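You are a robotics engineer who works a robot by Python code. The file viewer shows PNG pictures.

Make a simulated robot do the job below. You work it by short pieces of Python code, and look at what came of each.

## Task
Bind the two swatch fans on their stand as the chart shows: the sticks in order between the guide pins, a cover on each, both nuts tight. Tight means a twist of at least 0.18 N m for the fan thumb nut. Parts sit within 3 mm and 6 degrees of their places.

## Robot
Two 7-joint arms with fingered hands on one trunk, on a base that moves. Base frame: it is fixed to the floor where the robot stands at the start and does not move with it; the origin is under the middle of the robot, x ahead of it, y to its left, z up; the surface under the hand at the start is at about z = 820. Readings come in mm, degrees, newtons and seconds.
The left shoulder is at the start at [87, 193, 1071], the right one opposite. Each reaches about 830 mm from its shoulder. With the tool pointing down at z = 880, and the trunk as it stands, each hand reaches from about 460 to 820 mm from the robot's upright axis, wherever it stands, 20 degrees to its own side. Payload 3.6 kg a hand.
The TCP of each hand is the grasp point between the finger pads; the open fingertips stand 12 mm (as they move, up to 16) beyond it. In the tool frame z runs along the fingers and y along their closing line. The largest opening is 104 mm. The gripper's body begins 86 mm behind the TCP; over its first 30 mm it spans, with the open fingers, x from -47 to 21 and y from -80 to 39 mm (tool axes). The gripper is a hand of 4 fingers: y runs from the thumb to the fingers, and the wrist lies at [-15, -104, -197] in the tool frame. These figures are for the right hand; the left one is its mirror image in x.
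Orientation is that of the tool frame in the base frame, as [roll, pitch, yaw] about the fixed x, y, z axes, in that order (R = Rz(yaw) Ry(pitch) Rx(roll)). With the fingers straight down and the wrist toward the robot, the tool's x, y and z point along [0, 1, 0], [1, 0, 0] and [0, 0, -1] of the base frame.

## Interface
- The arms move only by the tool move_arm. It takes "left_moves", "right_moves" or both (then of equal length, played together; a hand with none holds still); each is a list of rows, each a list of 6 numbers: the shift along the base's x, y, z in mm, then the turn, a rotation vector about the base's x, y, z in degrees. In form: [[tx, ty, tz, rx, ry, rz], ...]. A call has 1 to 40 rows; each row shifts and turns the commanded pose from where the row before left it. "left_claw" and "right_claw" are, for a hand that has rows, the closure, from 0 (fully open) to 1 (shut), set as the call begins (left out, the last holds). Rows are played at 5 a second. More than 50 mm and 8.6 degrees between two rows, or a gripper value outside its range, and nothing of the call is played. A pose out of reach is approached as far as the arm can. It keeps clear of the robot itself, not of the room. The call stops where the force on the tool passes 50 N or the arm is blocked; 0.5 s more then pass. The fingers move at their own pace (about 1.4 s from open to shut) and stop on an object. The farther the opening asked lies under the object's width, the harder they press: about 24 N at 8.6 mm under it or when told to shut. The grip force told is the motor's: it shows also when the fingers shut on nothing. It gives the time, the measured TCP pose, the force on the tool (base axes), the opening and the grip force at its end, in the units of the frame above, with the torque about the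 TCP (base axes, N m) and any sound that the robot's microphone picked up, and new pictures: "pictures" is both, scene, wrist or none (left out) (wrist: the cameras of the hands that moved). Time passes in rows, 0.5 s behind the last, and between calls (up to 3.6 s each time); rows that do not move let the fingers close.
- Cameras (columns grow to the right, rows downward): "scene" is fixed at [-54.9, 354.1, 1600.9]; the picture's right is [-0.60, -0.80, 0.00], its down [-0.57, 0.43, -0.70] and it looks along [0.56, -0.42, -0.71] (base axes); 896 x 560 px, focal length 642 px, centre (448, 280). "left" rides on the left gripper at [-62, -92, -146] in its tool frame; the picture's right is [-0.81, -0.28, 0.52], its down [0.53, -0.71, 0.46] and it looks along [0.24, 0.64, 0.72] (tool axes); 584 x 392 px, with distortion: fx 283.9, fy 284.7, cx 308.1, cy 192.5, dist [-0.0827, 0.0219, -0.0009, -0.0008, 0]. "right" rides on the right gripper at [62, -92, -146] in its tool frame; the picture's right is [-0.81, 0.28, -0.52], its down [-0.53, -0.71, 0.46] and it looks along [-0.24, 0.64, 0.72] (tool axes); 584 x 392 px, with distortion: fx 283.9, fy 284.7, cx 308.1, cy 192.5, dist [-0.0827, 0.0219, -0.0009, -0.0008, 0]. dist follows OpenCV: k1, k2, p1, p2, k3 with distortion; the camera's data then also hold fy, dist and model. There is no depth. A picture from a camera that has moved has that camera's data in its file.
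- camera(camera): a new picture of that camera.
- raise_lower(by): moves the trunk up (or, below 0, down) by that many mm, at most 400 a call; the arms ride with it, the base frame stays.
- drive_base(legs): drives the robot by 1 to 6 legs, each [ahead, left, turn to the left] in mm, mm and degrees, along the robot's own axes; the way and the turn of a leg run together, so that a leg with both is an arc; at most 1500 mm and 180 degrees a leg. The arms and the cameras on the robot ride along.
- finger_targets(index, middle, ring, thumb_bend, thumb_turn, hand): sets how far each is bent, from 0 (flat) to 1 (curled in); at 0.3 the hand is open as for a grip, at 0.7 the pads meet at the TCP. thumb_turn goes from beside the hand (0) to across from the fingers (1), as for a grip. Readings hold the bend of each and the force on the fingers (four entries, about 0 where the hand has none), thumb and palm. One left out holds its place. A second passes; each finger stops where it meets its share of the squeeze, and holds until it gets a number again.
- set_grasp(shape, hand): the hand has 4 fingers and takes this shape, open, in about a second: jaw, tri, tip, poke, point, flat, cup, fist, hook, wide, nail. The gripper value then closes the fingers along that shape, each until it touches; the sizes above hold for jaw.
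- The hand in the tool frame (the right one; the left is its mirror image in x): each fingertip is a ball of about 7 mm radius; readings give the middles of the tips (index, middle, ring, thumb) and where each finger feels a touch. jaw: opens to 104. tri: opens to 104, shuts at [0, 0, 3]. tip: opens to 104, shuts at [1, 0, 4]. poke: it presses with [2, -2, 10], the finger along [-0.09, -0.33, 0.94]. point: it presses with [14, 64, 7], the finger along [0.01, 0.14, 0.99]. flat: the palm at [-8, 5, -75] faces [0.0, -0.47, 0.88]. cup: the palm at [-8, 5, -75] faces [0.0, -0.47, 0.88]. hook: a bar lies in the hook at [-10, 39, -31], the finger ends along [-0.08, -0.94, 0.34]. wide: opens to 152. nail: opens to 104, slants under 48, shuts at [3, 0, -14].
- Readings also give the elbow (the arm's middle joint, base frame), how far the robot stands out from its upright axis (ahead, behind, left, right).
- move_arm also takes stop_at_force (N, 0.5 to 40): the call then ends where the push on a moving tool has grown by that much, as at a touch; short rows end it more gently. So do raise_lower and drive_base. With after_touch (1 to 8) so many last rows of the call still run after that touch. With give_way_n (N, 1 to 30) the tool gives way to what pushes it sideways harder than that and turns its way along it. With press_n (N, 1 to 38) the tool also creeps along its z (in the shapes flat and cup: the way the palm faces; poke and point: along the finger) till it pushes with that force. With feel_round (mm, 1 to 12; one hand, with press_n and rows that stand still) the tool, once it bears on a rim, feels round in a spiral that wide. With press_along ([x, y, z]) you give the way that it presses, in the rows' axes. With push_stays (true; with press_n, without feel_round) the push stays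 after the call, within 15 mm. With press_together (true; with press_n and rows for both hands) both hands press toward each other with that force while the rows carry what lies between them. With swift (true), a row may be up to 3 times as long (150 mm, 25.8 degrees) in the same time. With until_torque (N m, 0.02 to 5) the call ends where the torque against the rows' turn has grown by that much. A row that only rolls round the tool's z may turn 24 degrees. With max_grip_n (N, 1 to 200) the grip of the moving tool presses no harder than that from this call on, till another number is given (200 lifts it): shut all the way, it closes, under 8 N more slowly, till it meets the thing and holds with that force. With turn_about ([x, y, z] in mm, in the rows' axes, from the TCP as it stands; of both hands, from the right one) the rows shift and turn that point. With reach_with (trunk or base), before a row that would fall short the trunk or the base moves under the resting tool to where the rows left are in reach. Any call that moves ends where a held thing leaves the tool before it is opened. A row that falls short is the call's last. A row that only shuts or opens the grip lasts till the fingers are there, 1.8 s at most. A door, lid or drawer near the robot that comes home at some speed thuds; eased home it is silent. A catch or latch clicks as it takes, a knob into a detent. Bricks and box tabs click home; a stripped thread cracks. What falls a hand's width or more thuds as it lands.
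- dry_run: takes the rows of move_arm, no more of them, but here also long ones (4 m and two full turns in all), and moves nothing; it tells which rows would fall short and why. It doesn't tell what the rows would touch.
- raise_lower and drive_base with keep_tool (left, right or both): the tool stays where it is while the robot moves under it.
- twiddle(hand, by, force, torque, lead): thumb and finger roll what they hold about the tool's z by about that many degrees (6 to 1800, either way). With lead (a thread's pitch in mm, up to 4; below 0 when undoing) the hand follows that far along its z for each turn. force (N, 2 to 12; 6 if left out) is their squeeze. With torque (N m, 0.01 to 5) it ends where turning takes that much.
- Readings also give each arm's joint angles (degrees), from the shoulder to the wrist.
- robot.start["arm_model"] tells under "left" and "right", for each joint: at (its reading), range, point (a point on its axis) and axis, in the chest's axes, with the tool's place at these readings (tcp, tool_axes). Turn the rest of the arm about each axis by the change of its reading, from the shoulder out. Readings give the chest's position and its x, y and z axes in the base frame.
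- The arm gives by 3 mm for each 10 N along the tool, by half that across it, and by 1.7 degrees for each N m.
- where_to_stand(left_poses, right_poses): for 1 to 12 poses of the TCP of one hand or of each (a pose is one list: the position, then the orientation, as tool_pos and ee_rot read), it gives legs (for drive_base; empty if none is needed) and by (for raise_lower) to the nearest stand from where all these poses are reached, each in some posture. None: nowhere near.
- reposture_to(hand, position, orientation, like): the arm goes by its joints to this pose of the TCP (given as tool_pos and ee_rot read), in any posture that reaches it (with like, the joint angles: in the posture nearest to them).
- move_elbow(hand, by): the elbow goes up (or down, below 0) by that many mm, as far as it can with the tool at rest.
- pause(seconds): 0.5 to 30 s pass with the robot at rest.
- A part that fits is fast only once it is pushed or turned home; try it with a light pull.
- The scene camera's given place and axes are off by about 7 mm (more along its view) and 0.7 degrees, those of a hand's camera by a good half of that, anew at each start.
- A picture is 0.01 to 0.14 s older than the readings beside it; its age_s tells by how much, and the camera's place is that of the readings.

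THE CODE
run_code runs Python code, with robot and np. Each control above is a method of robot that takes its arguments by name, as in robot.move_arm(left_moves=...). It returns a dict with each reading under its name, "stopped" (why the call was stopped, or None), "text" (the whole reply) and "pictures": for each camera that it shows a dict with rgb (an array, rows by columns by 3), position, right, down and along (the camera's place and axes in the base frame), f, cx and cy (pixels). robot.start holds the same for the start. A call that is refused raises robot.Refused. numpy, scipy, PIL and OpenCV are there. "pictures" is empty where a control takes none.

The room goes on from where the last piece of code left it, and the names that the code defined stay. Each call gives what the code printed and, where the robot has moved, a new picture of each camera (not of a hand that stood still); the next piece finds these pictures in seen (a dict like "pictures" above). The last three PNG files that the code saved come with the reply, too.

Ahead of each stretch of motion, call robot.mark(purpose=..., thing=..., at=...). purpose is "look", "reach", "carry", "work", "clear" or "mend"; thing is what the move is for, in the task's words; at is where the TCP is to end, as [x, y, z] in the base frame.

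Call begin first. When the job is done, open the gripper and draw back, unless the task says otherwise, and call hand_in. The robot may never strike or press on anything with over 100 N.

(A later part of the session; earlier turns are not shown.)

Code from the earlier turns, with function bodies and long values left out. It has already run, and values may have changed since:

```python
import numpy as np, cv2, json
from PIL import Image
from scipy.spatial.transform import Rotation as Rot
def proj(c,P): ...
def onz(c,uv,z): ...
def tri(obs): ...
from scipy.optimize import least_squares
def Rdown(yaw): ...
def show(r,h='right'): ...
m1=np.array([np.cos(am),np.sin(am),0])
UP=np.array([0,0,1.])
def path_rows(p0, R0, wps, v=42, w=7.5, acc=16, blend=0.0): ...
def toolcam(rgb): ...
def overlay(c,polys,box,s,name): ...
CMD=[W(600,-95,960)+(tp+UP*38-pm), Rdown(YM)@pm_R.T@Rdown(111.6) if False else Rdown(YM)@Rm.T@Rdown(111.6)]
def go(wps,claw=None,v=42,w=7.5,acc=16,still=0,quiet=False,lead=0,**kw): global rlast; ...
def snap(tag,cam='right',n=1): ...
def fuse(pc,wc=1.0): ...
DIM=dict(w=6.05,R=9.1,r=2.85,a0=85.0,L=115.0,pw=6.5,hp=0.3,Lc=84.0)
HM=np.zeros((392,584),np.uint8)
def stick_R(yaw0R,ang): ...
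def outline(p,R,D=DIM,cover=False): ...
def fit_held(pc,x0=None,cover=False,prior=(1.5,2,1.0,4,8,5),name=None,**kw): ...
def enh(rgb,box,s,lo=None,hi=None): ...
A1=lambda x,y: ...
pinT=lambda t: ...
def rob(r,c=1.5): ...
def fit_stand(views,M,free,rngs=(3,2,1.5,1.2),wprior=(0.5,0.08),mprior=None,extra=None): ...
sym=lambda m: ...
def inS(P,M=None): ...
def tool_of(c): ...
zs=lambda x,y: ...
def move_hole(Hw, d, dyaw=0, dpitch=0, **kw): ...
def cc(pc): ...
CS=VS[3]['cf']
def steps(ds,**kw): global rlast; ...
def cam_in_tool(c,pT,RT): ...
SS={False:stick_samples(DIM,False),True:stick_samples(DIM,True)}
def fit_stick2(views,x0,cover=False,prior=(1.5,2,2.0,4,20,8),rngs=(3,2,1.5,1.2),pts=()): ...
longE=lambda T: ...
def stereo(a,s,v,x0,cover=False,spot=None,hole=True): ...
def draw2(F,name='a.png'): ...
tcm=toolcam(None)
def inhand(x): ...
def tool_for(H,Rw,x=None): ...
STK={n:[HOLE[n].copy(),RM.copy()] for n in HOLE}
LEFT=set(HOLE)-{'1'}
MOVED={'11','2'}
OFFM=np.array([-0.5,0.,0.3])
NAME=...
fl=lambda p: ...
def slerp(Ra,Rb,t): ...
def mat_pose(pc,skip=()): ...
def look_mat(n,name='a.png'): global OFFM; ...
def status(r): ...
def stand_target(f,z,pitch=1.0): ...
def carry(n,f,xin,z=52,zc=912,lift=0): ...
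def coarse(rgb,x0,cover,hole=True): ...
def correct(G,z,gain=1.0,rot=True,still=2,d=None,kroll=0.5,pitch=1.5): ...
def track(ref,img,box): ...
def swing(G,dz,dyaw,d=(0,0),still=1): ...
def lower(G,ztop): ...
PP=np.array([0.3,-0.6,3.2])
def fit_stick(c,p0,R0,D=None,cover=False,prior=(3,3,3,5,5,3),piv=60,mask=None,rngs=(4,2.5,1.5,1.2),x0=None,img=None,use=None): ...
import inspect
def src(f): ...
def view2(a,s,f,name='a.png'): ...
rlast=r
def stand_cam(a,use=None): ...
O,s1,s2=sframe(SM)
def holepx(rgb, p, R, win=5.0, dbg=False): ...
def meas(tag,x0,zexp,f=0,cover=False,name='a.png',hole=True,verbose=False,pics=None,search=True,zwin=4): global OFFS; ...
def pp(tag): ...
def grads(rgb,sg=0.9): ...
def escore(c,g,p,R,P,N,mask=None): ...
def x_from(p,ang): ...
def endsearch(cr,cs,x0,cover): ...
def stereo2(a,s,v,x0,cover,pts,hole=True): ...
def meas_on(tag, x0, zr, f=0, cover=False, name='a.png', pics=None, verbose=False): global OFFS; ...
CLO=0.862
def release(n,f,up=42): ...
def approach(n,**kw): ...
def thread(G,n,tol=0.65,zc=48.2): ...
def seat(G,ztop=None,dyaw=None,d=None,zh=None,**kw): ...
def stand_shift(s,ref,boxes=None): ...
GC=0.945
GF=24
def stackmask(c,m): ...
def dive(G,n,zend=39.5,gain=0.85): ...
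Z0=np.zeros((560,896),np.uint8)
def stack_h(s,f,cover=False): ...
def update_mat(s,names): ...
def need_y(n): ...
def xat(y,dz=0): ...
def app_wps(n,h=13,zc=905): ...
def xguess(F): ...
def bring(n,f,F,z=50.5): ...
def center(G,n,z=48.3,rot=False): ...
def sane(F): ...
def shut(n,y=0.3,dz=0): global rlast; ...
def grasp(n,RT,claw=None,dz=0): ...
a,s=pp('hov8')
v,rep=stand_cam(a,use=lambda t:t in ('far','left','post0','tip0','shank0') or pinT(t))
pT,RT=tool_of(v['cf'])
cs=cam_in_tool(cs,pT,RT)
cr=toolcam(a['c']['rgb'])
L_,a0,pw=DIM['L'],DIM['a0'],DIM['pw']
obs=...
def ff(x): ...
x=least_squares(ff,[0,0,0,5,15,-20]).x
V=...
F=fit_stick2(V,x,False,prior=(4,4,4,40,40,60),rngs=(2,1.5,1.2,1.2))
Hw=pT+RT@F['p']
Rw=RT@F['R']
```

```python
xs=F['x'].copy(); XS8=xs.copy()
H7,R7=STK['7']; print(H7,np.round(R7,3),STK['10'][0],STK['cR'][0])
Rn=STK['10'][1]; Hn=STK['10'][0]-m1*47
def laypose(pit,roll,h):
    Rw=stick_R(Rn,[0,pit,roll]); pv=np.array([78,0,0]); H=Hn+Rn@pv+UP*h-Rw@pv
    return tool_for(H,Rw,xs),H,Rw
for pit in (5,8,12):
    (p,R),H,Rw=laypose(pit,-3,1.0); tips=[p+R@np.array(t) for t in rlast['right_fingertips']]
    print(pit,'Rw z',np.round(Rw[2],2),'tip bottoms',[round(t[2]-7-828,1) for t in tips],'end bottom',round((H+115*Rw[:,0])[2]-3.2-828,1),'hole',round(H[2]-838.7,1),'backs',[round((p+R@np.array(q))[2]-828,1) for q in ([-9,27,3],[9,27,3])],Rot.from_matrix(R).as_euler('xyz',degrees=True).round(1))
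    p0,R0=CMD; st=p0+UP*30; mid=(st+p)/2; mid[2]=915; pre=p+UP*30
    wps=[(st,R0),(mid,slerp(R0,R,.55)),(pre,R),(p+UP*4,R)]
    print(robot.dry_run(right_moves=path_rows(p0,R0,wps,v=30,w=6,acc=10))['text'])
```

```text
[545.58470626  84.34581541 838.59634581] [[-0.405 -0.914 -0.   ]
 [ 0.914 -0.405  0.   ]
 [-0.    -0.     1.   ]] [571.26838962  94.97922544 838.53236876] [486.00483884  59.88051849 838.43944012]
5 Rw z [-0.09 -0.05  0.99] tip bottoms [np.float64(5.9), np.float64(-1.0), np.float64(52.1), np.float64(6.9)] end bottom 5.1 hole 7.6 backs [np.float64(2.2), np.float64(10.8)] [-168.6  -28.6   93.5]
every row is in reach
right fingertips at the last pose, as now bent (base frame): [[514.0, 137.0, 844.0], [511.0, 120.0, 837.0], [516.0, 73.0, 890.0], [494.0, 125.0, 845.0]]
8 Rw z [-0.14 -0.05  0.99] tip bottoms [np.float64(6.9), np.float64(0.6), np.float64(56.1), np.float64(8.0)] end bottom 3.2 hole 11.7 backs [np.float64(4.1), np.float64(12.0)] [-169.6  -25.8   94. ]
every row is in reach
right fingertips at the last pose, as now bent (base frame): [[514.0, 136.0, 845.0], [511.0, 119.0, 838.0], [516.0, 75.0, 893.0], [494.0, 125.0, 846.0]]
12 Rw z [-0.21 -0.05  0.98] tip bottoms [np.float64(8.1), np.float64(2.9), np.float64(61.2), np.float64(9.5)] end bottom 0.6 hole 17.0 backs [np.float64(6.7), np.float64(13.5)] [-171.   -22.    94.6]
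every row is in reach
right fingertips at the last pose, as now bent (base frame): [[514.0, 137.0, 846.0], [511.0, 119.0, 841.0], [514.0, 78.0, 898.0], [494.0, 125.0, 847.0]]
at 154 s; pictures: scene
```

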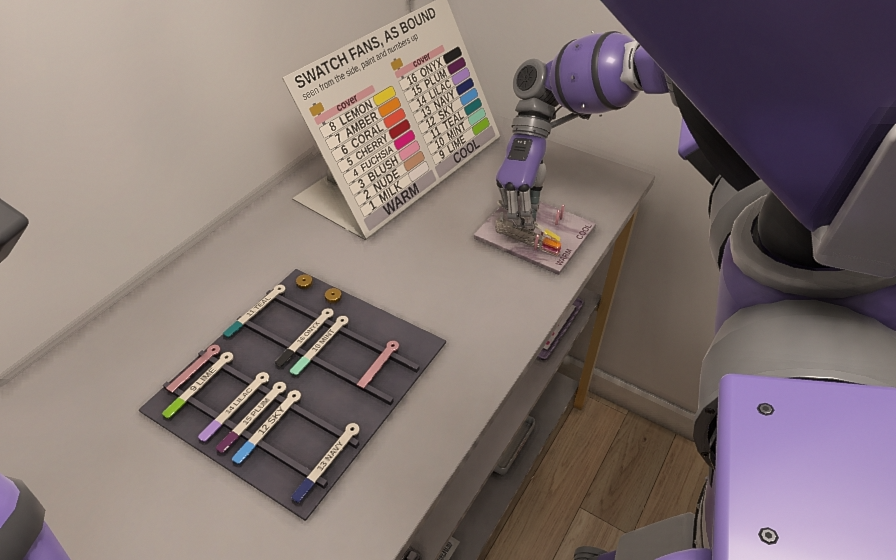

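```python
(p,R),H,Rw=laypose(8,-3,1.0); p=p-OFFM*0.5
robot.mark(purpose='mend',thing=NAME['8'],at=fl(p))
p0,R0=CMD; st=p0+UP*30; mid=(st+p)/2; mid[2]=915; pre=p+UP*34
r=go([(st,R0),(mid,slerp(R0,R,.55)),(pre,R),(p+UP*10,R)],v=34,w=6.5,acc=10,quiet=True); status(r); print(r['right_fingertips'],r.get('right_touch'))
a=snap('lay8',n=3); s=snap('lay8','scene',n=4); fuse(a,0); c,w,rep=mat_pose(a); print(w,rep); pT,RT=tool_of(c)
cs=cam_in_tool(cc(s),pT,RT); cr=toolcam(a['c']['rgb'])
V=[dict(c=cr,mask=HM,sel=lambda P,T:(P[:,0]>60),wt=lambda P,T:np.ones(len(P))),dict(c=cs,sel=lambda P,T:(P[:,0]>75),wt=lambda P,T:np.ones(len(P))*.5,ef=dict(strong=3,inner=0,rel=.45))]
F=fit_stick2(V,xs,False,prior=(4,4,4,40,40,60),rngs=(4,2.5,1.5,1.2)); print(np.round(F['x'],1),F['res'])
ol=outline(F['p'],F['R']); Image.fromarray(np.hstack([overlay(cr,ol,(195,170,425,330),4,None),overlay(cs,ol,(290,300,400,400),6.4,None)])).save('a.png')
```

```text
t 158.8 None q [55.9, 49.1, -65.9, 106.5, 24.9, -57.7, 101.3] F [-0.5, -0.2, -0.6] w 4.3 [0.8, 0.1, 0.0, 0.1, 0.8, 0.0] err [ 0.4 -0.7 -0.8]
[[8.7, 11.3, 3.6], [-9.5, 8.6, 3.5], [-25.0, -6.8, -56.2], [0.1, -10.3, 4.3]] [[6.7, 5.5, 5.3], None, None, [1.6, -4.7, 2.7]]
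[ 0.31122259 -0.34128614 -0.36592983 -0.05164427 -0.02007064 -0.01969377] 3
[  1.2  -1.   -2.   13.4  30.4 -11.1] [{'end': (11, -0.04), 'paint+1': (24, 0.04), 'paint-1': (24, 0.06), 'side+1': (20, 0.03), 'side-1': (17, -0.02), 'start': (11, -0.05)}, {'end': (11, -0.25), 'paint+1': (24, -0.12), 'paint-1': (24, -0.19), 'side+1': (7, -0.3), 'side-1': (7, -0.24), 'start': (11, -0.15)}]
at 159 s; pictures: scene, right, a.png
```

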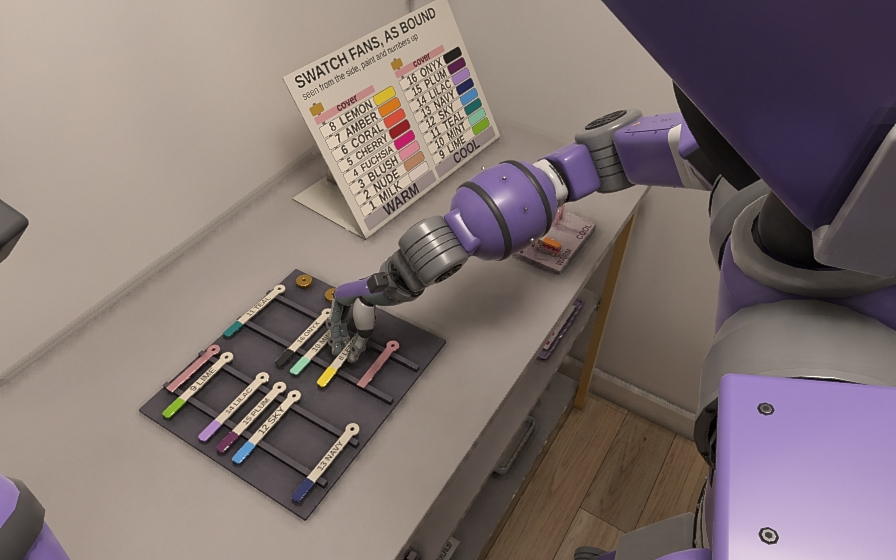

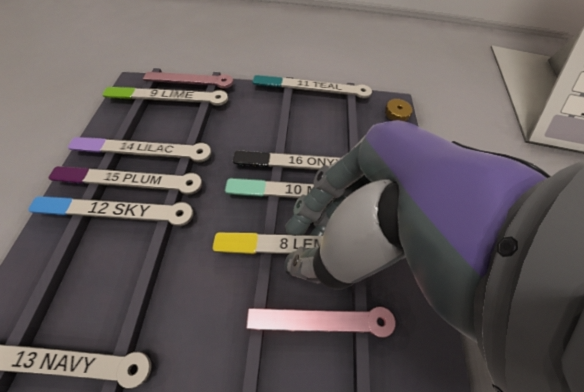

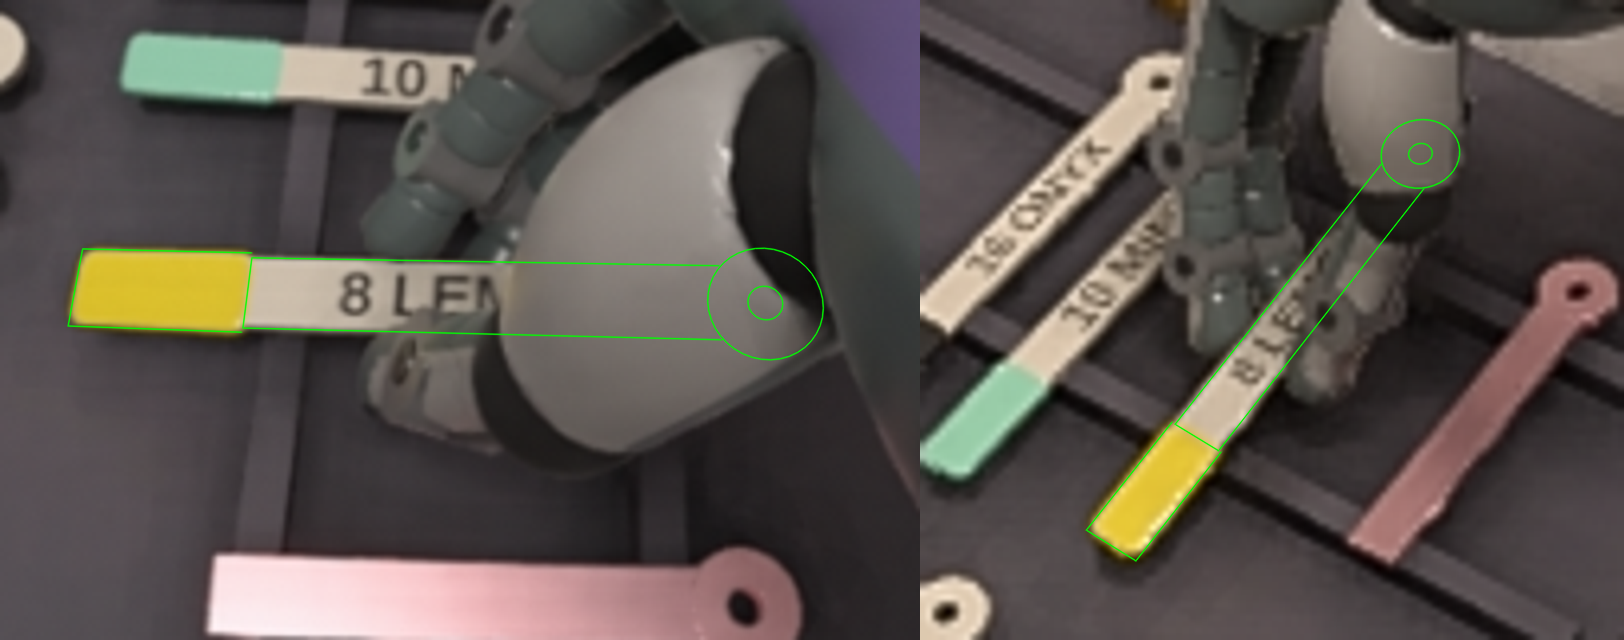

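```python
OFFM=pT-CMD[0]; xs=F['x'].copy(); Hw=pT+RT@F['p']; Rw=RT@F['R']
h78=(Hw+78*Rw[:,0])[2]-838.55; hmid=(pT+RT@np.array(rlast['right_fingertips'][1]))[2]-7-828; print(h78,hmid,(Hw+115*Rw[:,0])[2]-3.2-828)
dz=min(h78-0.5,hmid-0.3)
r=go([(CMD[0]-UP*dz,CMD[1])],v=5,acc=3,quiet=True); status(r)
r=robot.move_arm(right_moves=[[0]*6],right_claw=0.80); rlast=r; status(r)
a=snap('laid8',n=3); s=snap('laid8','scene',n=4)
Image.fromarray(np.hstack([enh(a['c']['rgb'],(195,170,425,330),4,20,230),enh(s['c']['rgb'],(290,300,400,400),6.4,20,230)])).save('a.png')
```

```text
9.462819850300662 8.789685889006932 10.544846628593177
t 160.0 None q [55.1, 48.5, -66.0, 105.3, 24.0, -56.7, 101.4] F [0.7, 0.4, -0.3] w 4.3 [0.8, 0.1, 0.1, 0.0, 0.8, 0.0] err [ 0.3 -0.9 -1.5]
t 161.3 None q [55.1, 48.5, -66.0, 105.4, 24.0, -56.8, 101.4] F [-0.4, -0.2, 0.7] w 20.8 [0.0, 1.2, 0.0, 0.0, 0.1, 0.1] err [-1.  -0.8 -1.5]
at 161 s; pictures: scene, right, a.png
```

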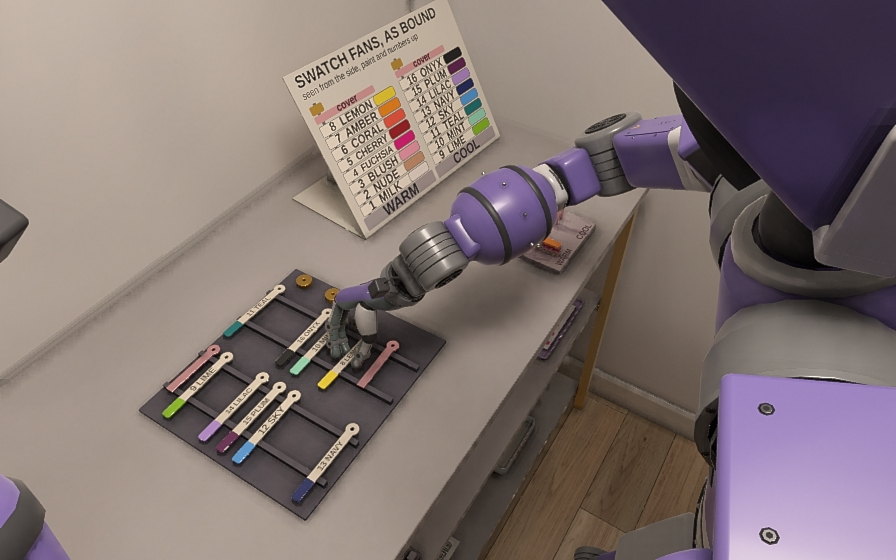

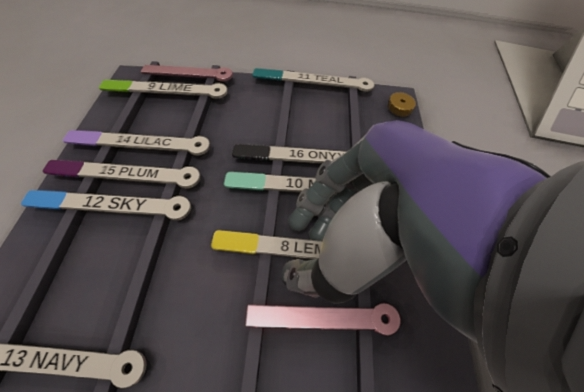

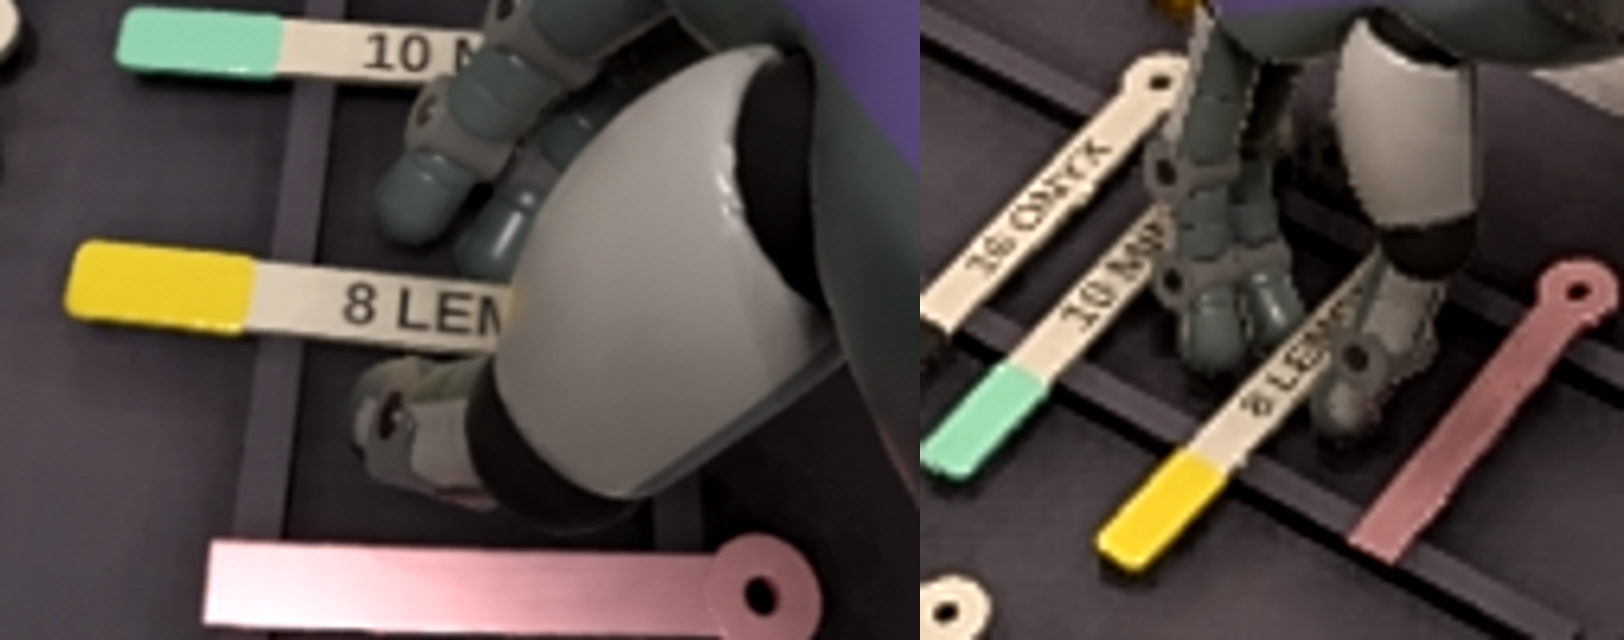

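```python
fuse(a,0); c,w,rep=mat_pose(a); pT,RT=tool_of(c); OFFM=pT-CMD[0]
Rn=STK['10'][1]; g=grads(c['rgb']); P,N,T=SS[False]; best=None
for dx in np.arange(-5,5.1,1):
  for dy in np.arange(-8,8.1,1):
    for yw in np.arange(-8,8.1,1.):
        R=stick_R(Rn,[yw,0,0]); p=Hn+Rn@np.array([80+dx,dy,0])-R@np.array([80,0,0]); sc=escore(c,g,p,R,P[P[:,0]>62],N[P[:,0]>62],HM)
        if best is None or sc>best[0]: best=(sc,p,R,dx,dy,yw)
F=fit_stick(c,best[1],best[2],prior=(1.5,3,.02,3,.02,.02),rngs=(2,1.5,1.2)); print(best[3:],np.round(F['x'],2),F['rms'])
STK['8']=[F['p'],F['R']]; LEFT.add('8'); MOVED.add('8'); print(need_y('8'))
def grasp(n,RT,claw=None,dz=-0.2):
    y=need_y(n); x=xat(y,dz); R=tool_for(*STK[n],x)[1]; Rc=R@RT.T@CMD[1]; Rc=slerp(R,Rc,0.7)
    P=lambda y_,h:(tool_for(*STK[n],xat(y_,dz))[0]-OFFM+UP*h,Rc)
    wps=[P(y,6),P(y,0)] if y<2.5 else [P(min(y,2.8),5.5),P(max(min(y,2.8),y-2.6),2.7),P(y,0)]
    r=go(wps,v=8 if y<2.5 else 5,acc=5 if y<2.5 else 3,quiet=True,claw=claw); status(r); print('need',round(y,1),r.get('right_touch'))
    for k in range(2):
        a=snap('at'+n,n=3); Fa=fit_held(a,xat(min(y,2.2),dz),cover=n[0]=='c',prior=(2,4,3,4,.3,2.5)); e=Fa['x'][2]+1.3; fuse(a,0)
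        e2=-((a['pf']+a['Rf']@PP)[2]-1.7-STK[n][0][2]-1.3*1.0); print('  depth',np.round(Fa['x'],1),'by reading',round(e2-1.3,1))
        if -0.75<e<0.55: break
        r=go([(CMD[0]+UP*float(np.clip(e,-1.5,1.5)),CMD[1])],v=3,acc=3,quiet=True); status(r)
    return shut(n,y,dz)
p,R=tool_for(*STK['8'],xat(0.3)); p=p-OFFM; p0,R0=CMD
robot.mark(purpose='mend',thing=NAME['8'],at=fl(p))
r=go([(p0+UP*12,slerp(R0,R,.1)),((p0+p)/2+UP*18,slerp(R0,R,.55)),(p+UP*13,R)],v=14,w=6,acc=6,quiet=True); status(r)
F,RT=look_mat('8')
```

```text
(np.float64(-1.0), np.float64(2.0), np.float64(-1.0)) [-0.31  0.32 -0.   -0.13  0.    0.  ] 0.19116270419109113
0.3
t 163.1 None q [61.8, 44.1, -73.0, 107.3, 16.4, -69.8, 86.0] F [-0.1, 0.6, -0.1] w 21.1 [0.0, 0.0, 0.0, 0.0, 0.0, 0.0] err [-0.3  1.  -1.8]
look 8 w [ 0.51 -1.1   0.13 -0.08 -0.06 -0.09] 3 stick [ 0.02  0.14  0.02 -0.2   0.01 -0.  ] rms 0.32 off [ 0.48 -0.86 -1.28]
at 163 s; pictures: scene, right, a.png
```

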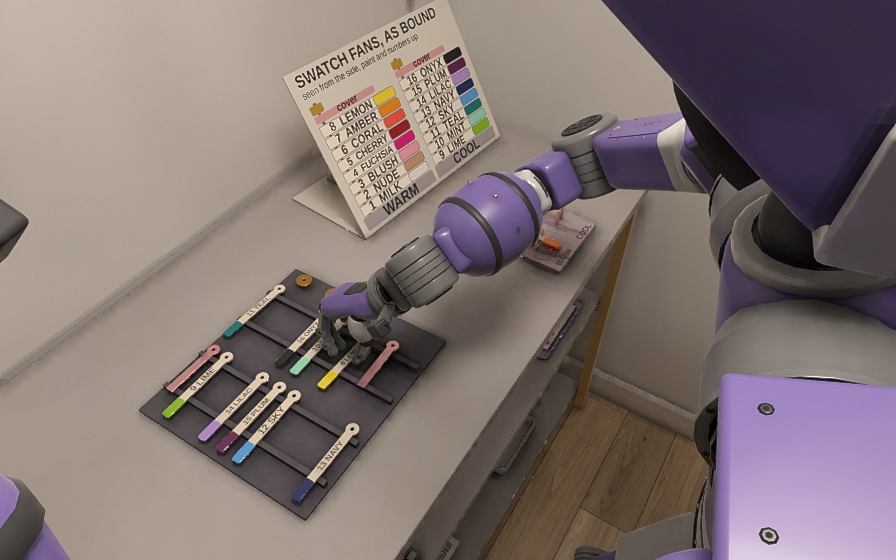

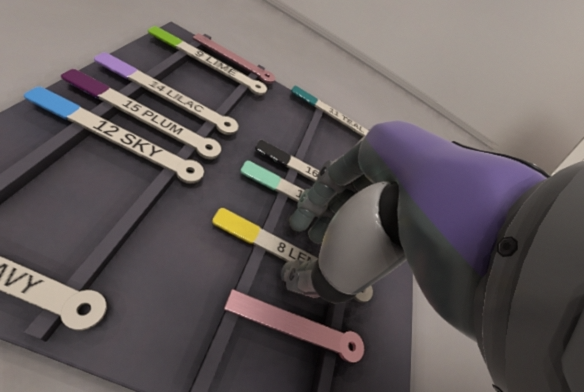

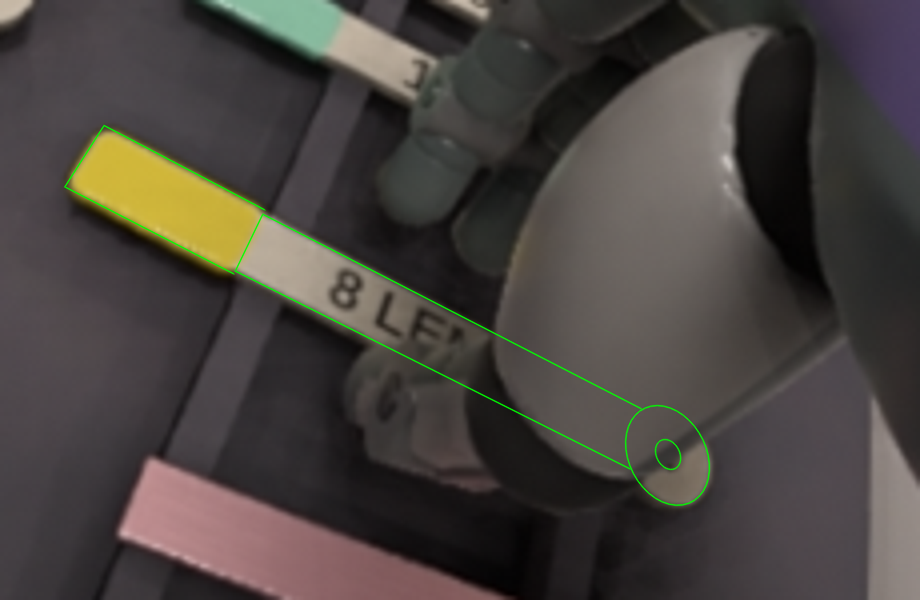

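```python
a,b,F=grasp('8',RT,claw=CLO)
```

```text
t 164.2 None q [62.3, 43.5, -74.8, 105.5, 16.1, -68.7, 87.1] F [-0.2, -0.1, -0.3] w 14.0 [0.1, 0.0, 0.0, 0.1, 0.0, 0.1] err [ 0.3  0.2 -1.2]
need 0.3 None
  depth [-0.4 -1.4 -0.6 -0.3  0.   1.4] by reading 2.0
t 164.8 None q [62.3, 43.6, -74.8, 105.7, 16.1, -68.8, 87.0] F [0.5, 0.0, -0.5] w 14.6 [0.1, 0.0, 0.0, 0.1, 0.1, 0.1] err [ 0.6  0.1 -1.6]
  depth [-0.7 -1.5 -1.7 -0.3  0.1  1. ] by reading 1.3
t 165.9 None q [62.3, 43.6, -74.8, 105.7, 16.2, -68.8, 87.0] F [-0.5, -0.3, 0.3] w 10.9 [7.3, 6.9, 0.1, 0.0, 14.3, 0.0] err [ 0.7 -0.  -1.5]
[[8.2, 10.7, 3.0], [-9.2, 11.2, 3.0], [-25.1, -7.0, -59.6], [0.1, -10.4, 2.5]] [[7.5, 7.5, 3.5], [-8.6, 6.0, 2.8], None, [-0.3, -6.7, 2.7]] 15.0
at [-0.7 -1.4 -1.7 -0.2  0.   1. ] grip [-1.  -1.2 -1.  -1.2  1.   4.7] [373.  283.4]
at 166 s; pictures: scene, right, b.png
```

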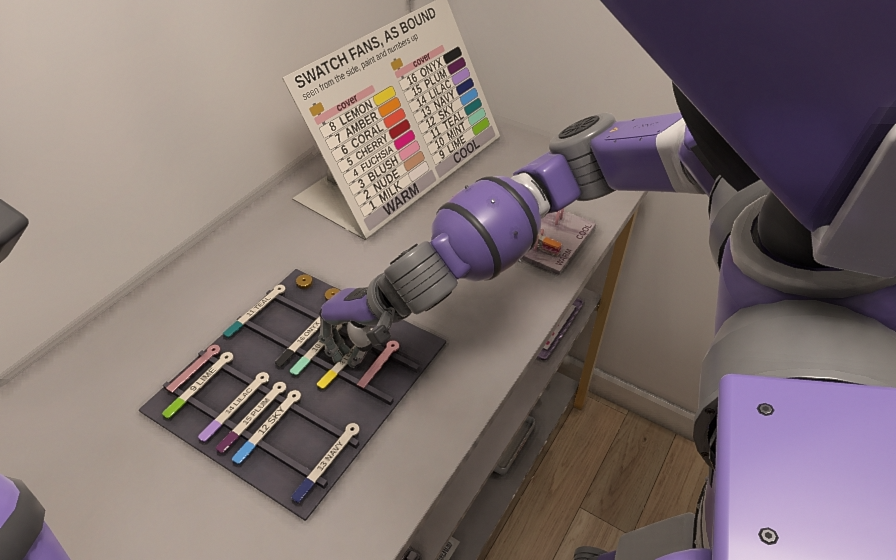

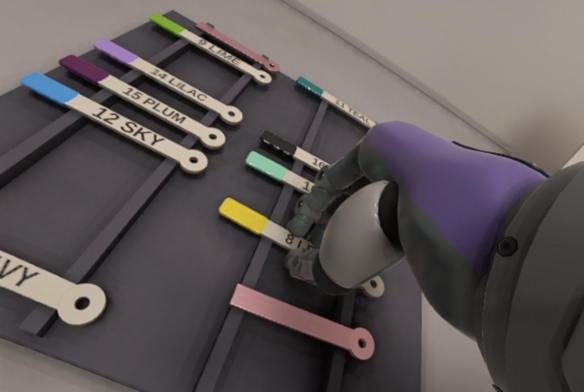

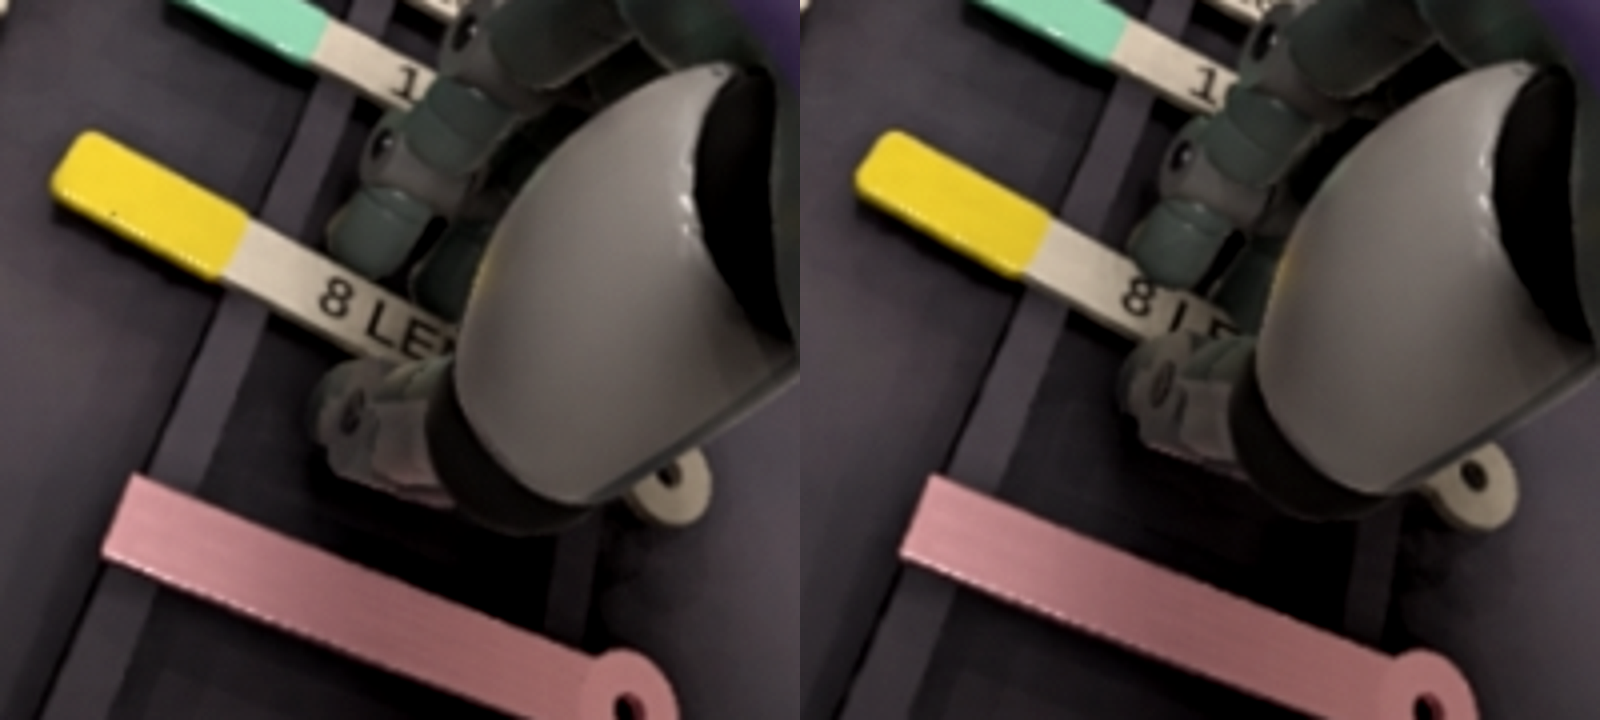

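```python
def xguess(F):
    x=np.array(F['x']); return np.array([x[0]-0.2,x[1]-0.3,0.5*(x[2]-1.9)+0.5*-2.4,x[3]+0.7,0.5*x[4]+1.4,min(x[5]+3.0,5.5)])
G=bring('8',0,F,z=50.5)
```

```text
STOPPED stopped in row 12 (right hand): the held thing left the tool; the commanded pose is now the measured one
t 168.8 stopped in row 12 (right hand): the held thing left the tool; the commanded pose is now the measured one q [64.7, 85.9, -75.5, 99.7, 127.9, -38.8, -59.3] F [-0.6, 0.1, -0.2] w 5.4 [0.0, 0.0, 0.0, 0.0, 0.0, 0.0] err [0. 0. 0.]
[[8.5, 10.1, 3.7], [-8.2, 9.6, 4.8], [-23.9, -7.1, -56.1], [0.2, -10.8, 2.8]] None
Traceback (most recent call last):
  File "code147", line 3, in <module>
    G=bring('8',0,F,z=50.5)
  File "code101", line 25, in stereo2
    x0=endsearch(cr,cs,x0,cover)
  File "code101", line 19, in endsearch
    return best[1]
           ~~~~^^^
TypeError: 'NoneType' object is not subscriptable
at 169 s; pictures: scene, right
```

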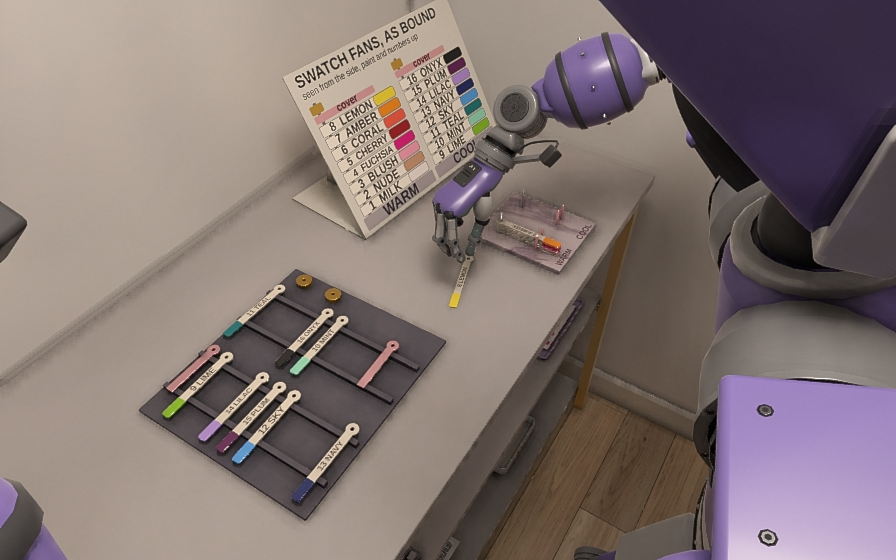

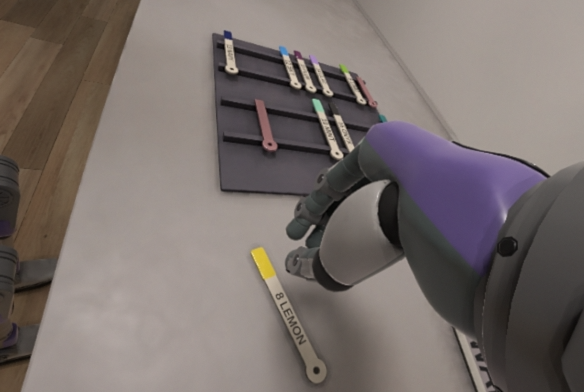

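```python
OFFS=np.array([-0.5,-0.3,-0.2])
print(rlast['text'])
a=snap('drop8',n=4); s=snap('drop8','scene',n=6); fuse(a,0); c,w,rep=mat_pose(a); print(w,rep); cS_=cc(s)
Pe,e=tri([(c,np.array([256.5,248.5])),(cS_,np.array([453.3,306]))]); print(Pe,e)
Hh=onz(c,np.array([316.5,370.]),Pe[2]); print(Hh,np.linalg.norm(Pe-Hh))
ex=(Pe-Hh)/np.linalg.norm(Pe-Hh); R8=np.c_[ex,np.cross(UP,ex),UP]
for z in (822,823,824,825,826):
    F1=fit_stick(c,onz(c,np.array([316.5,370.]),z),R8,prior=(3,3,.02,5,.02,.02),rngs=(3,2,1.2)); F2=fit_stick(cS_,F1['p'],F1['R'],prior=(3,3,.02,5,.02,.02),rngs=(3,2,1.2),mask=Z0,use=['hole','ring'])
    print(z,np.round(F1['p'],1),round(F1['rms'],2),np.round(F2['x'],2),round(F2['rms'],2))
F1=fit_stick(c,F1['p'],F1['R'],prior=(3,3,5,5,.02,.02),rngs=(2,1.2,1.2)); print('mono',F1['p'],F1['rms'])
ol=outline(F1['p'],F1['R']); Image.fromarray(np.hstack([overlay(c,ol,(220,230,360,390),5,None),overlay(cS_,ol,(420,235,500,315),10,None)])).save('a.png')
```

```text
t: 168.8
left_tool_pos: [232.5, 495.0, 1272.0]
left_ee_rot: [179.8, 0.1, 125.6]
left_ft_force: [0.1, -0.2, 0.7]
left_wrist_torque: [0.0, 0.01, -0.02]
left_width: 103.5
left_grasp_force: 0.1
left_shape: jaw
left_bend: [0.3, 0.3, 0.3, 0.3, 0.97]
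left_finger forces: [0.0, 0.0, 0.0, 0.0, 0.0, 0.0]
left_fingertips: [[-6.1, 57.8, 3.1], [11.1, 58.9, 4.1], [28.2, 60.5, 0.2], [-0.1, -59.1, 2.3]]
left_joint angles: [93.0, 50.1, -23.6, 101.5, 61.7, -114.6, 26.4]
left_elbow: [-26.1, 443.5, 1232.4]
right_tool_pos: [528.6, -101.7, 909.7]
right_ee_rot: [176.2, -9.7, 173.1]
right_ft_force: [-0.6, 0.1, -0.2]
right_wrist_torque: [-0.01, 0.01, 0.0]
right_width: 5.4
right_grasp_force: 0.0
right_shape: tri
right_bend: [0.67, 0.68, 0.96, 0.68, 1.0]
right_finger forces: [0.0, 0.0, 0.0, 0.0, 0.0, 0.0]
right_fingertips: [[8.5, 10.1, 3.7], [-8.2, 9.6, 4.8], [-23.9, -7.1, -56.1], [0.2, -10.8, 2.8]]
right_joint angles: [64.7, 85.9, -75.5, 99.7, 127.9, -38.8, -59.3]
right_elbow: [380.6, -400.3, 1232.8]
right joints allow a turn about the tool's z of: [20.0, -150.0]
trunk travel left (down, up): [-485.0, 51.0]
robot x, y, heading: [16.3, -47.4, 36.3]
stands out: [567.0, 260.0, 502.0, 586.0]
chest position: [36.3, -32.2, 1266.9]
chest axes: [[0.7717, 0.556, -0.3089], [-0.5847, 0.8113, -0.0003], [0.2504, 0.1808, 0.9511]]
heard: thud
stopped in row 12 (right hand): the held thing left the tool; the commanded pose is now the measured one
[-0.27927549 -0.1978265   0.33473117  0.04599904  0.02975104  0.03269678] 3
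[508.31353579 -68.28708036 822.90999517] [array([-1.1,  0.3]), array([-0.56, -0.35])]
[ 583.6539545  -155.53207577  822.90999517] 115.27301469648434
822 [ 583.5 -155.3  822. ] 0.23 [ 0.86  0.5  -0.   -0.07  0.    0.  ] 0.18
823 [ 583.1 -155.6  823. ] 0.21 [ 1.69  0.24 -0.   -0.09 -0.    0.  ] 0.19
824 [ 582.7 -155.8  824. ] 0.24 [ 2.51 -0.01 -0.   -0.11 -0.    0.  ] 0.19
825 [ 582.4 -156.   825. ] 0.32 [ 3.34 -0.27 -0.   -0.14 -0.    0.  ] 0.19
826 [ 581.9 -156.1  826. ] 0.32 [ 4.03 -0.54 -0.   -0.15 -0.    0.  ] 0.2
mono [ 583.14489552 -155.54276178  822.94979462] 0.20507688410632702
at 169 s; pictures: a.png
```

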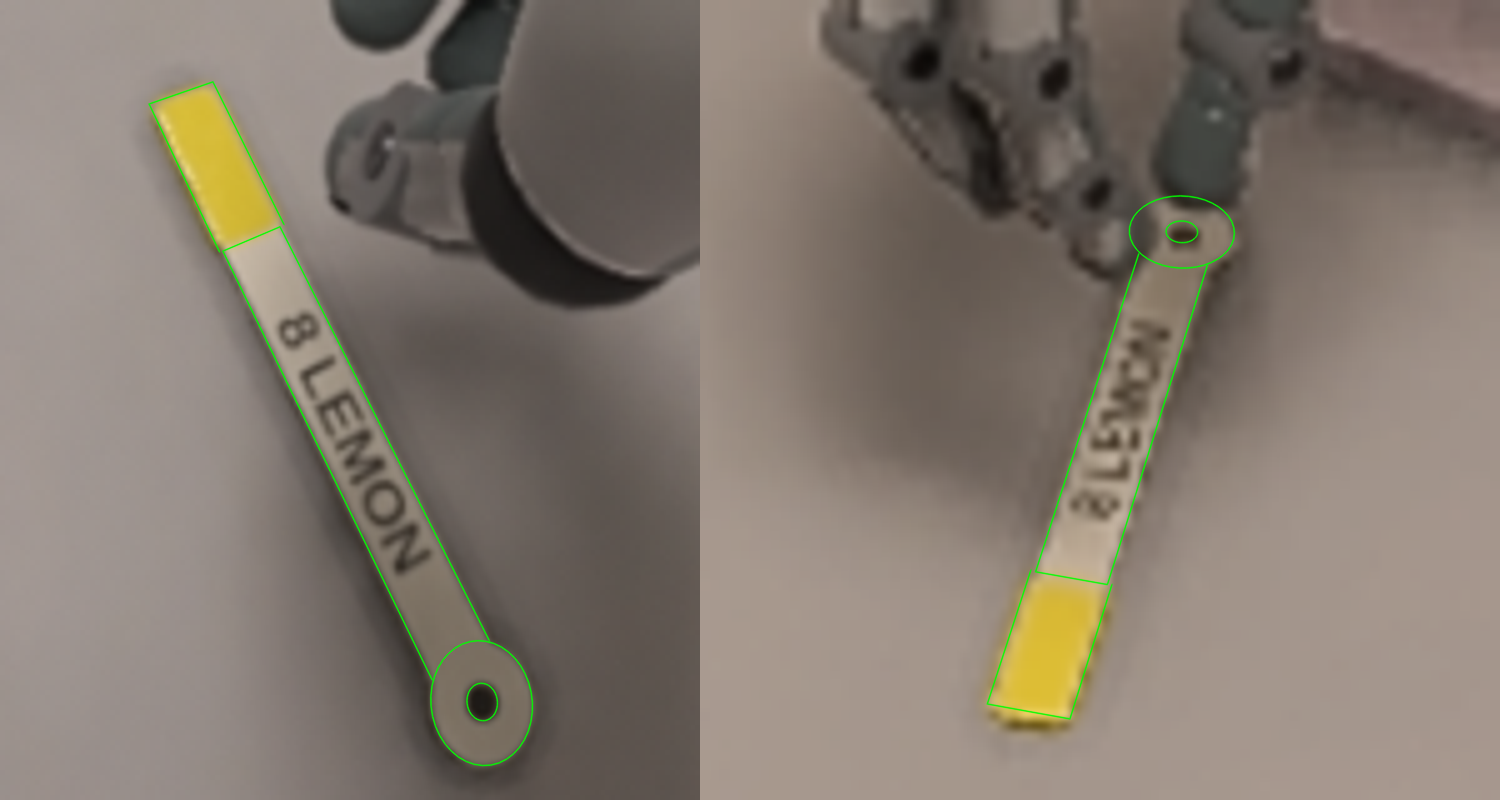

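```python
S8=[F1['p'].copy(),stick_R(F1['R'],[0,0,0])]; S8[0][2]=823.0
ex=S8[1][:,0].copy(); ex[2]=0; ex/=np.linalg.norm(ex); S8[1]=np.c_[ex,np.cross(UP,ex),UP]; yaw8=np.degrees(np.arctan2(ex[1],ex[0])); pin8=S8[0]+56*ex; R=Rdown(yaw8); print(yaw8,pin8)
p=pin8-R@np.array([3,0,0]); p[2]=820+30
print(robot.dry_run(right_moves=path_rows(CMD[0],CMD[1],[(p,R),(p-UP*28,R)]))['text'])
robot.mark(purpose='mend',thing=NAME['8'],at=fl(p-UP*30))
r=robot.set_grasp(shape='nail',hand='right'); rlast=r; print(r['right_fingertips'],r['right_width'])
r=go([((CMD[0]+p)/2+UP*6,slerp(CMD[1],R,.6)),(p,R)],claw=0.79,v=14,w=6.5,acc=7,quiet=True); status(r); print(r['right_fingertips'],r['right_bend'])
a=snap('nail8',n=3); s=snap('nail8','scene',n=4); fuse(a,0); c,w,rep=mat_pose(a); print(w,rep)
Image.fromarray(np.hstack([overlay(c,outline(*S8),(190,170,440,370),4,None),overlay(cc(s),outline(*S8),(420,235,500,315),10,None)])).save('a.png')
```

```text
130.35123572980933 [ 546.88649021 -112.86574168  823.        ]
every row is in reach
right fingertips at the last pose, as now bent (base frame): [[550.0, -103.0, 818.0], [560.0, -115.0, 818.0], [558.0, -139.0, 878.0], [539.0, -123.0, 819.0]]
[[1.5, 57.1, 3.1], [-8.5, -5.5, -43.8], [-23.9, -7.1, -56.1], [-1.0, -58.8, 1.7]] 92.3
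t 172.1 None q [55.8, 84.7, -78.3, 113.2, 27.1, -28.3, 61.7] F [-0.1, -0.2, 0.2] w 20.0 [0.0, 0.0, 0.0, 0.1, 0.0, 0.0] err [-1.5  1.2  0.2]
[[2.8, 15.9, -14.1], [-8.5, -2.9, -47.7], [-23.5, -6.4, -55.7], [2.3, -17.9, -16.3]] [0.73, 0.93, 0.95, 0.5, 1.0]
[-0.55409685  0.24705067 -0.12293444  0.00617016  0.0519108   0.0765096 ] 1
at 172 s; pictures: scene, right, a.png
```

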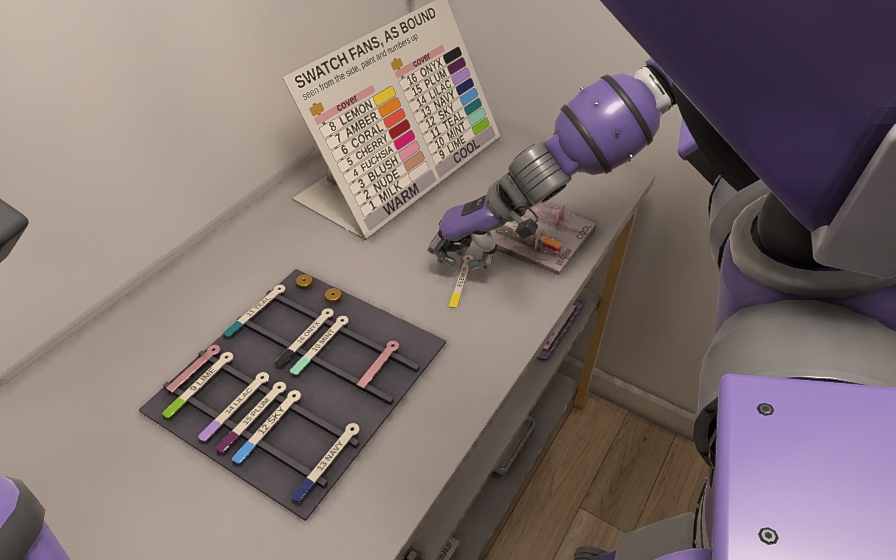

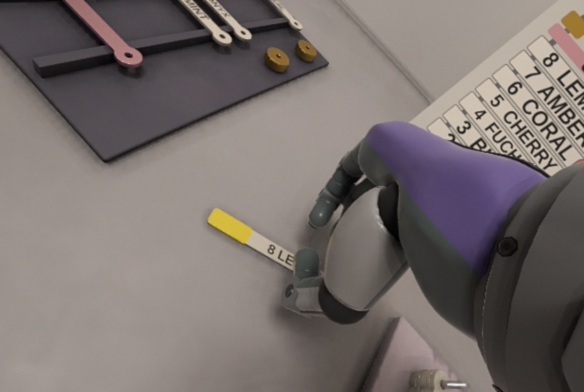

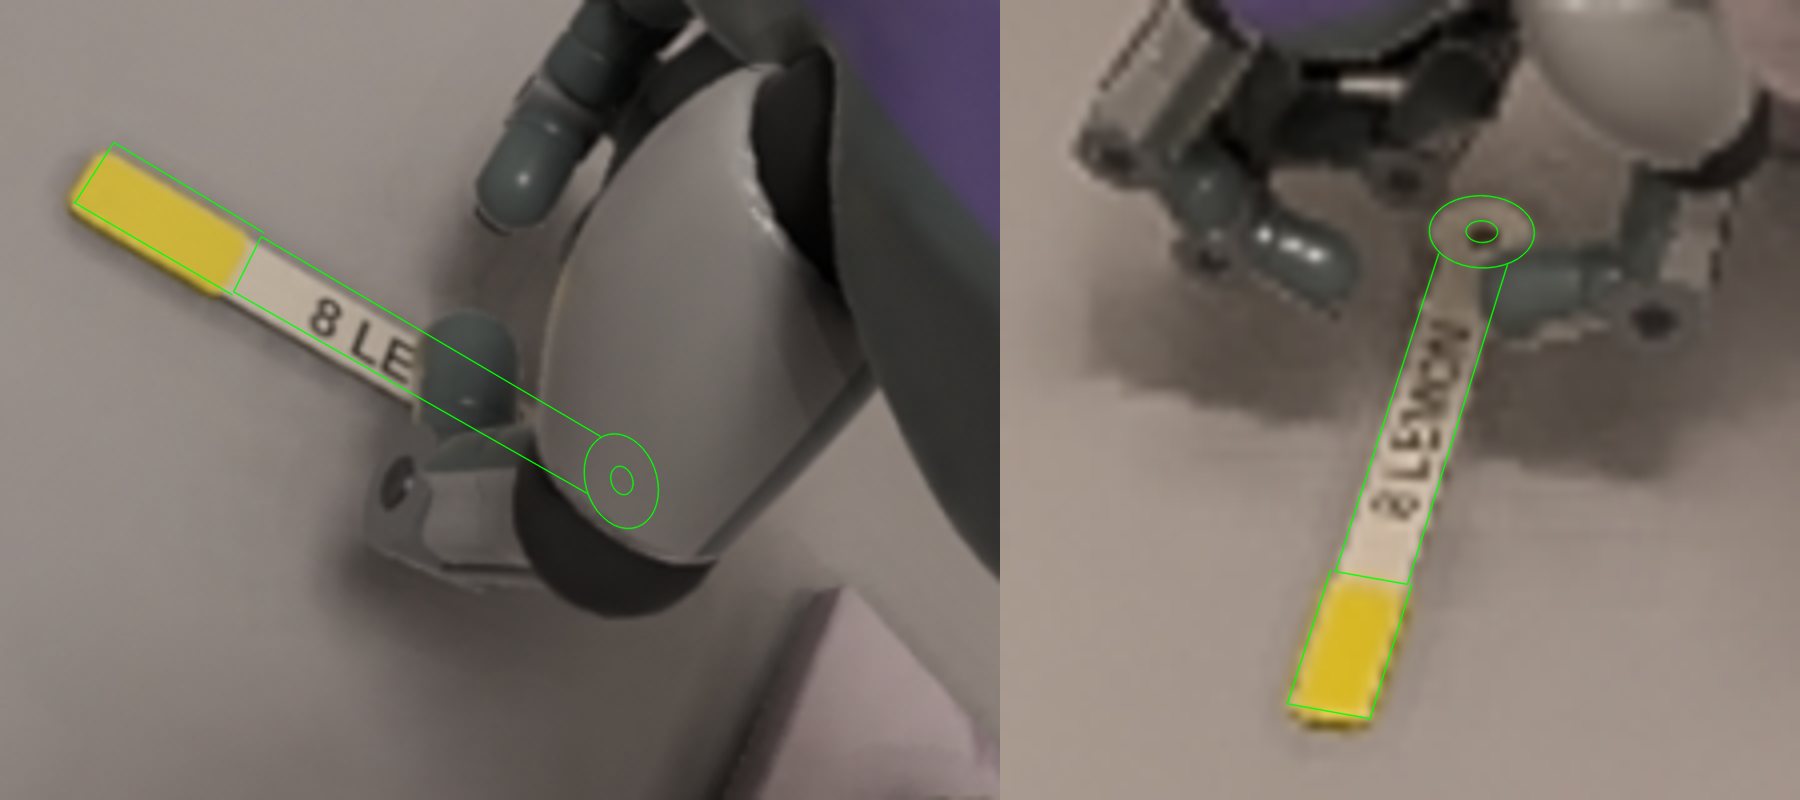

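```python
c=cc(a); F1=fit_stick(c,S8[0],S8[1],prior=(3,3,.02,3,.02,.02),rngs=(4,2.5,1.5,1.2),use=['ring','hole'],mask=cv2.rectangle(Z0[:392,:584].copy(),(290,100),(584,340),1,-1)); print(np.round(F1['x'],2),F1['rms'],F1['res'])
pT,RT=tool_of(c); OFFN=pT-CMD[0]; print(OFFN)
ex=F1['R'][:,0]; pin8=F1['p']+57*ex; R=Rdown(np.degrees(np.arctan2(ex[1],ex[0]))); p=pin8-R@np.array([2.6,-0.8,0])-OFFN*np.array([1,1,0]); p[2]=817.3
r=go([(p+UP*12,R),(p,R)],v=12,acc=5,quiet=True); status(r)
r=robot.move_arm(right_moves=[[0]*6]*5,press_n=3); rlast=r; print(r['text'].split('\n')[-3:]); show(r)
a=snap('nail8b',n=3); s=snap('nail8b','scene',n=4)
Image.fromarray(np.hstack([enh(a['c']['rgb'],(190,150,440,350),4,20,230),enh(s['c']['rgb'],(420,235,500,315),10,20,230)])).save('a.png')
```

```text
[ 0.55  1.29 -0.    0.17  0.    0.  ] 0.24305743508466068 {'end': (11, 0.12), 'paint+1': (24, 0.36), 'paint-1': (24, 0.13), 'side+1': (35, 0.28), 'side-1': (30, 0.05), 'start': (11, 0.12)}
[-2.66795945  0.34797401  0.50641919]
t 173.4 None q [52.3, 80.7, -78.4, 108.1, 20.4, -25.9, 66.4] F [0.8, 0.1, 0.4] w 21.3 [0.0, 0.0, 0.0, 0.0, 0.0, 0.0] err [-1.8  0.4 -1. ]
['stands out: [567.0, 260.0, 502.0, 559.0]', 'chest position: [36.2, -32.6, 1266.9]', 'chest axes: [[0.7717, 0.5561, -0.3086], [-0.5846, 0.8113, -0.0001], [0.2503, 0.1805, 0.9512]]']
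t 174.6 stop None pos [547.8, -114.7, 813.1] rot [179.8, -0.1, 130.6] F [0.8, -0.6, 2.7] T [0.0, -0.01, 0.0] w 21.4 gf 0.1 ff [2.3, 0.0, 0.1, 0.1, 0.2, 0.0]
  tips [[2.7, 18.1, -14.5], [-8.9, -4.3, -47.0], [-24.8, -6.9, -55.2], [2.0, -18.8, -15.4]] bend [0.72, 0.93, 0.95, 0.5, 1.0] q [51.7, 80.1, -78.2, 107.3, 19.5, -25.6, 67.1]
at 175 s; pictures: scene, right, a.png
```

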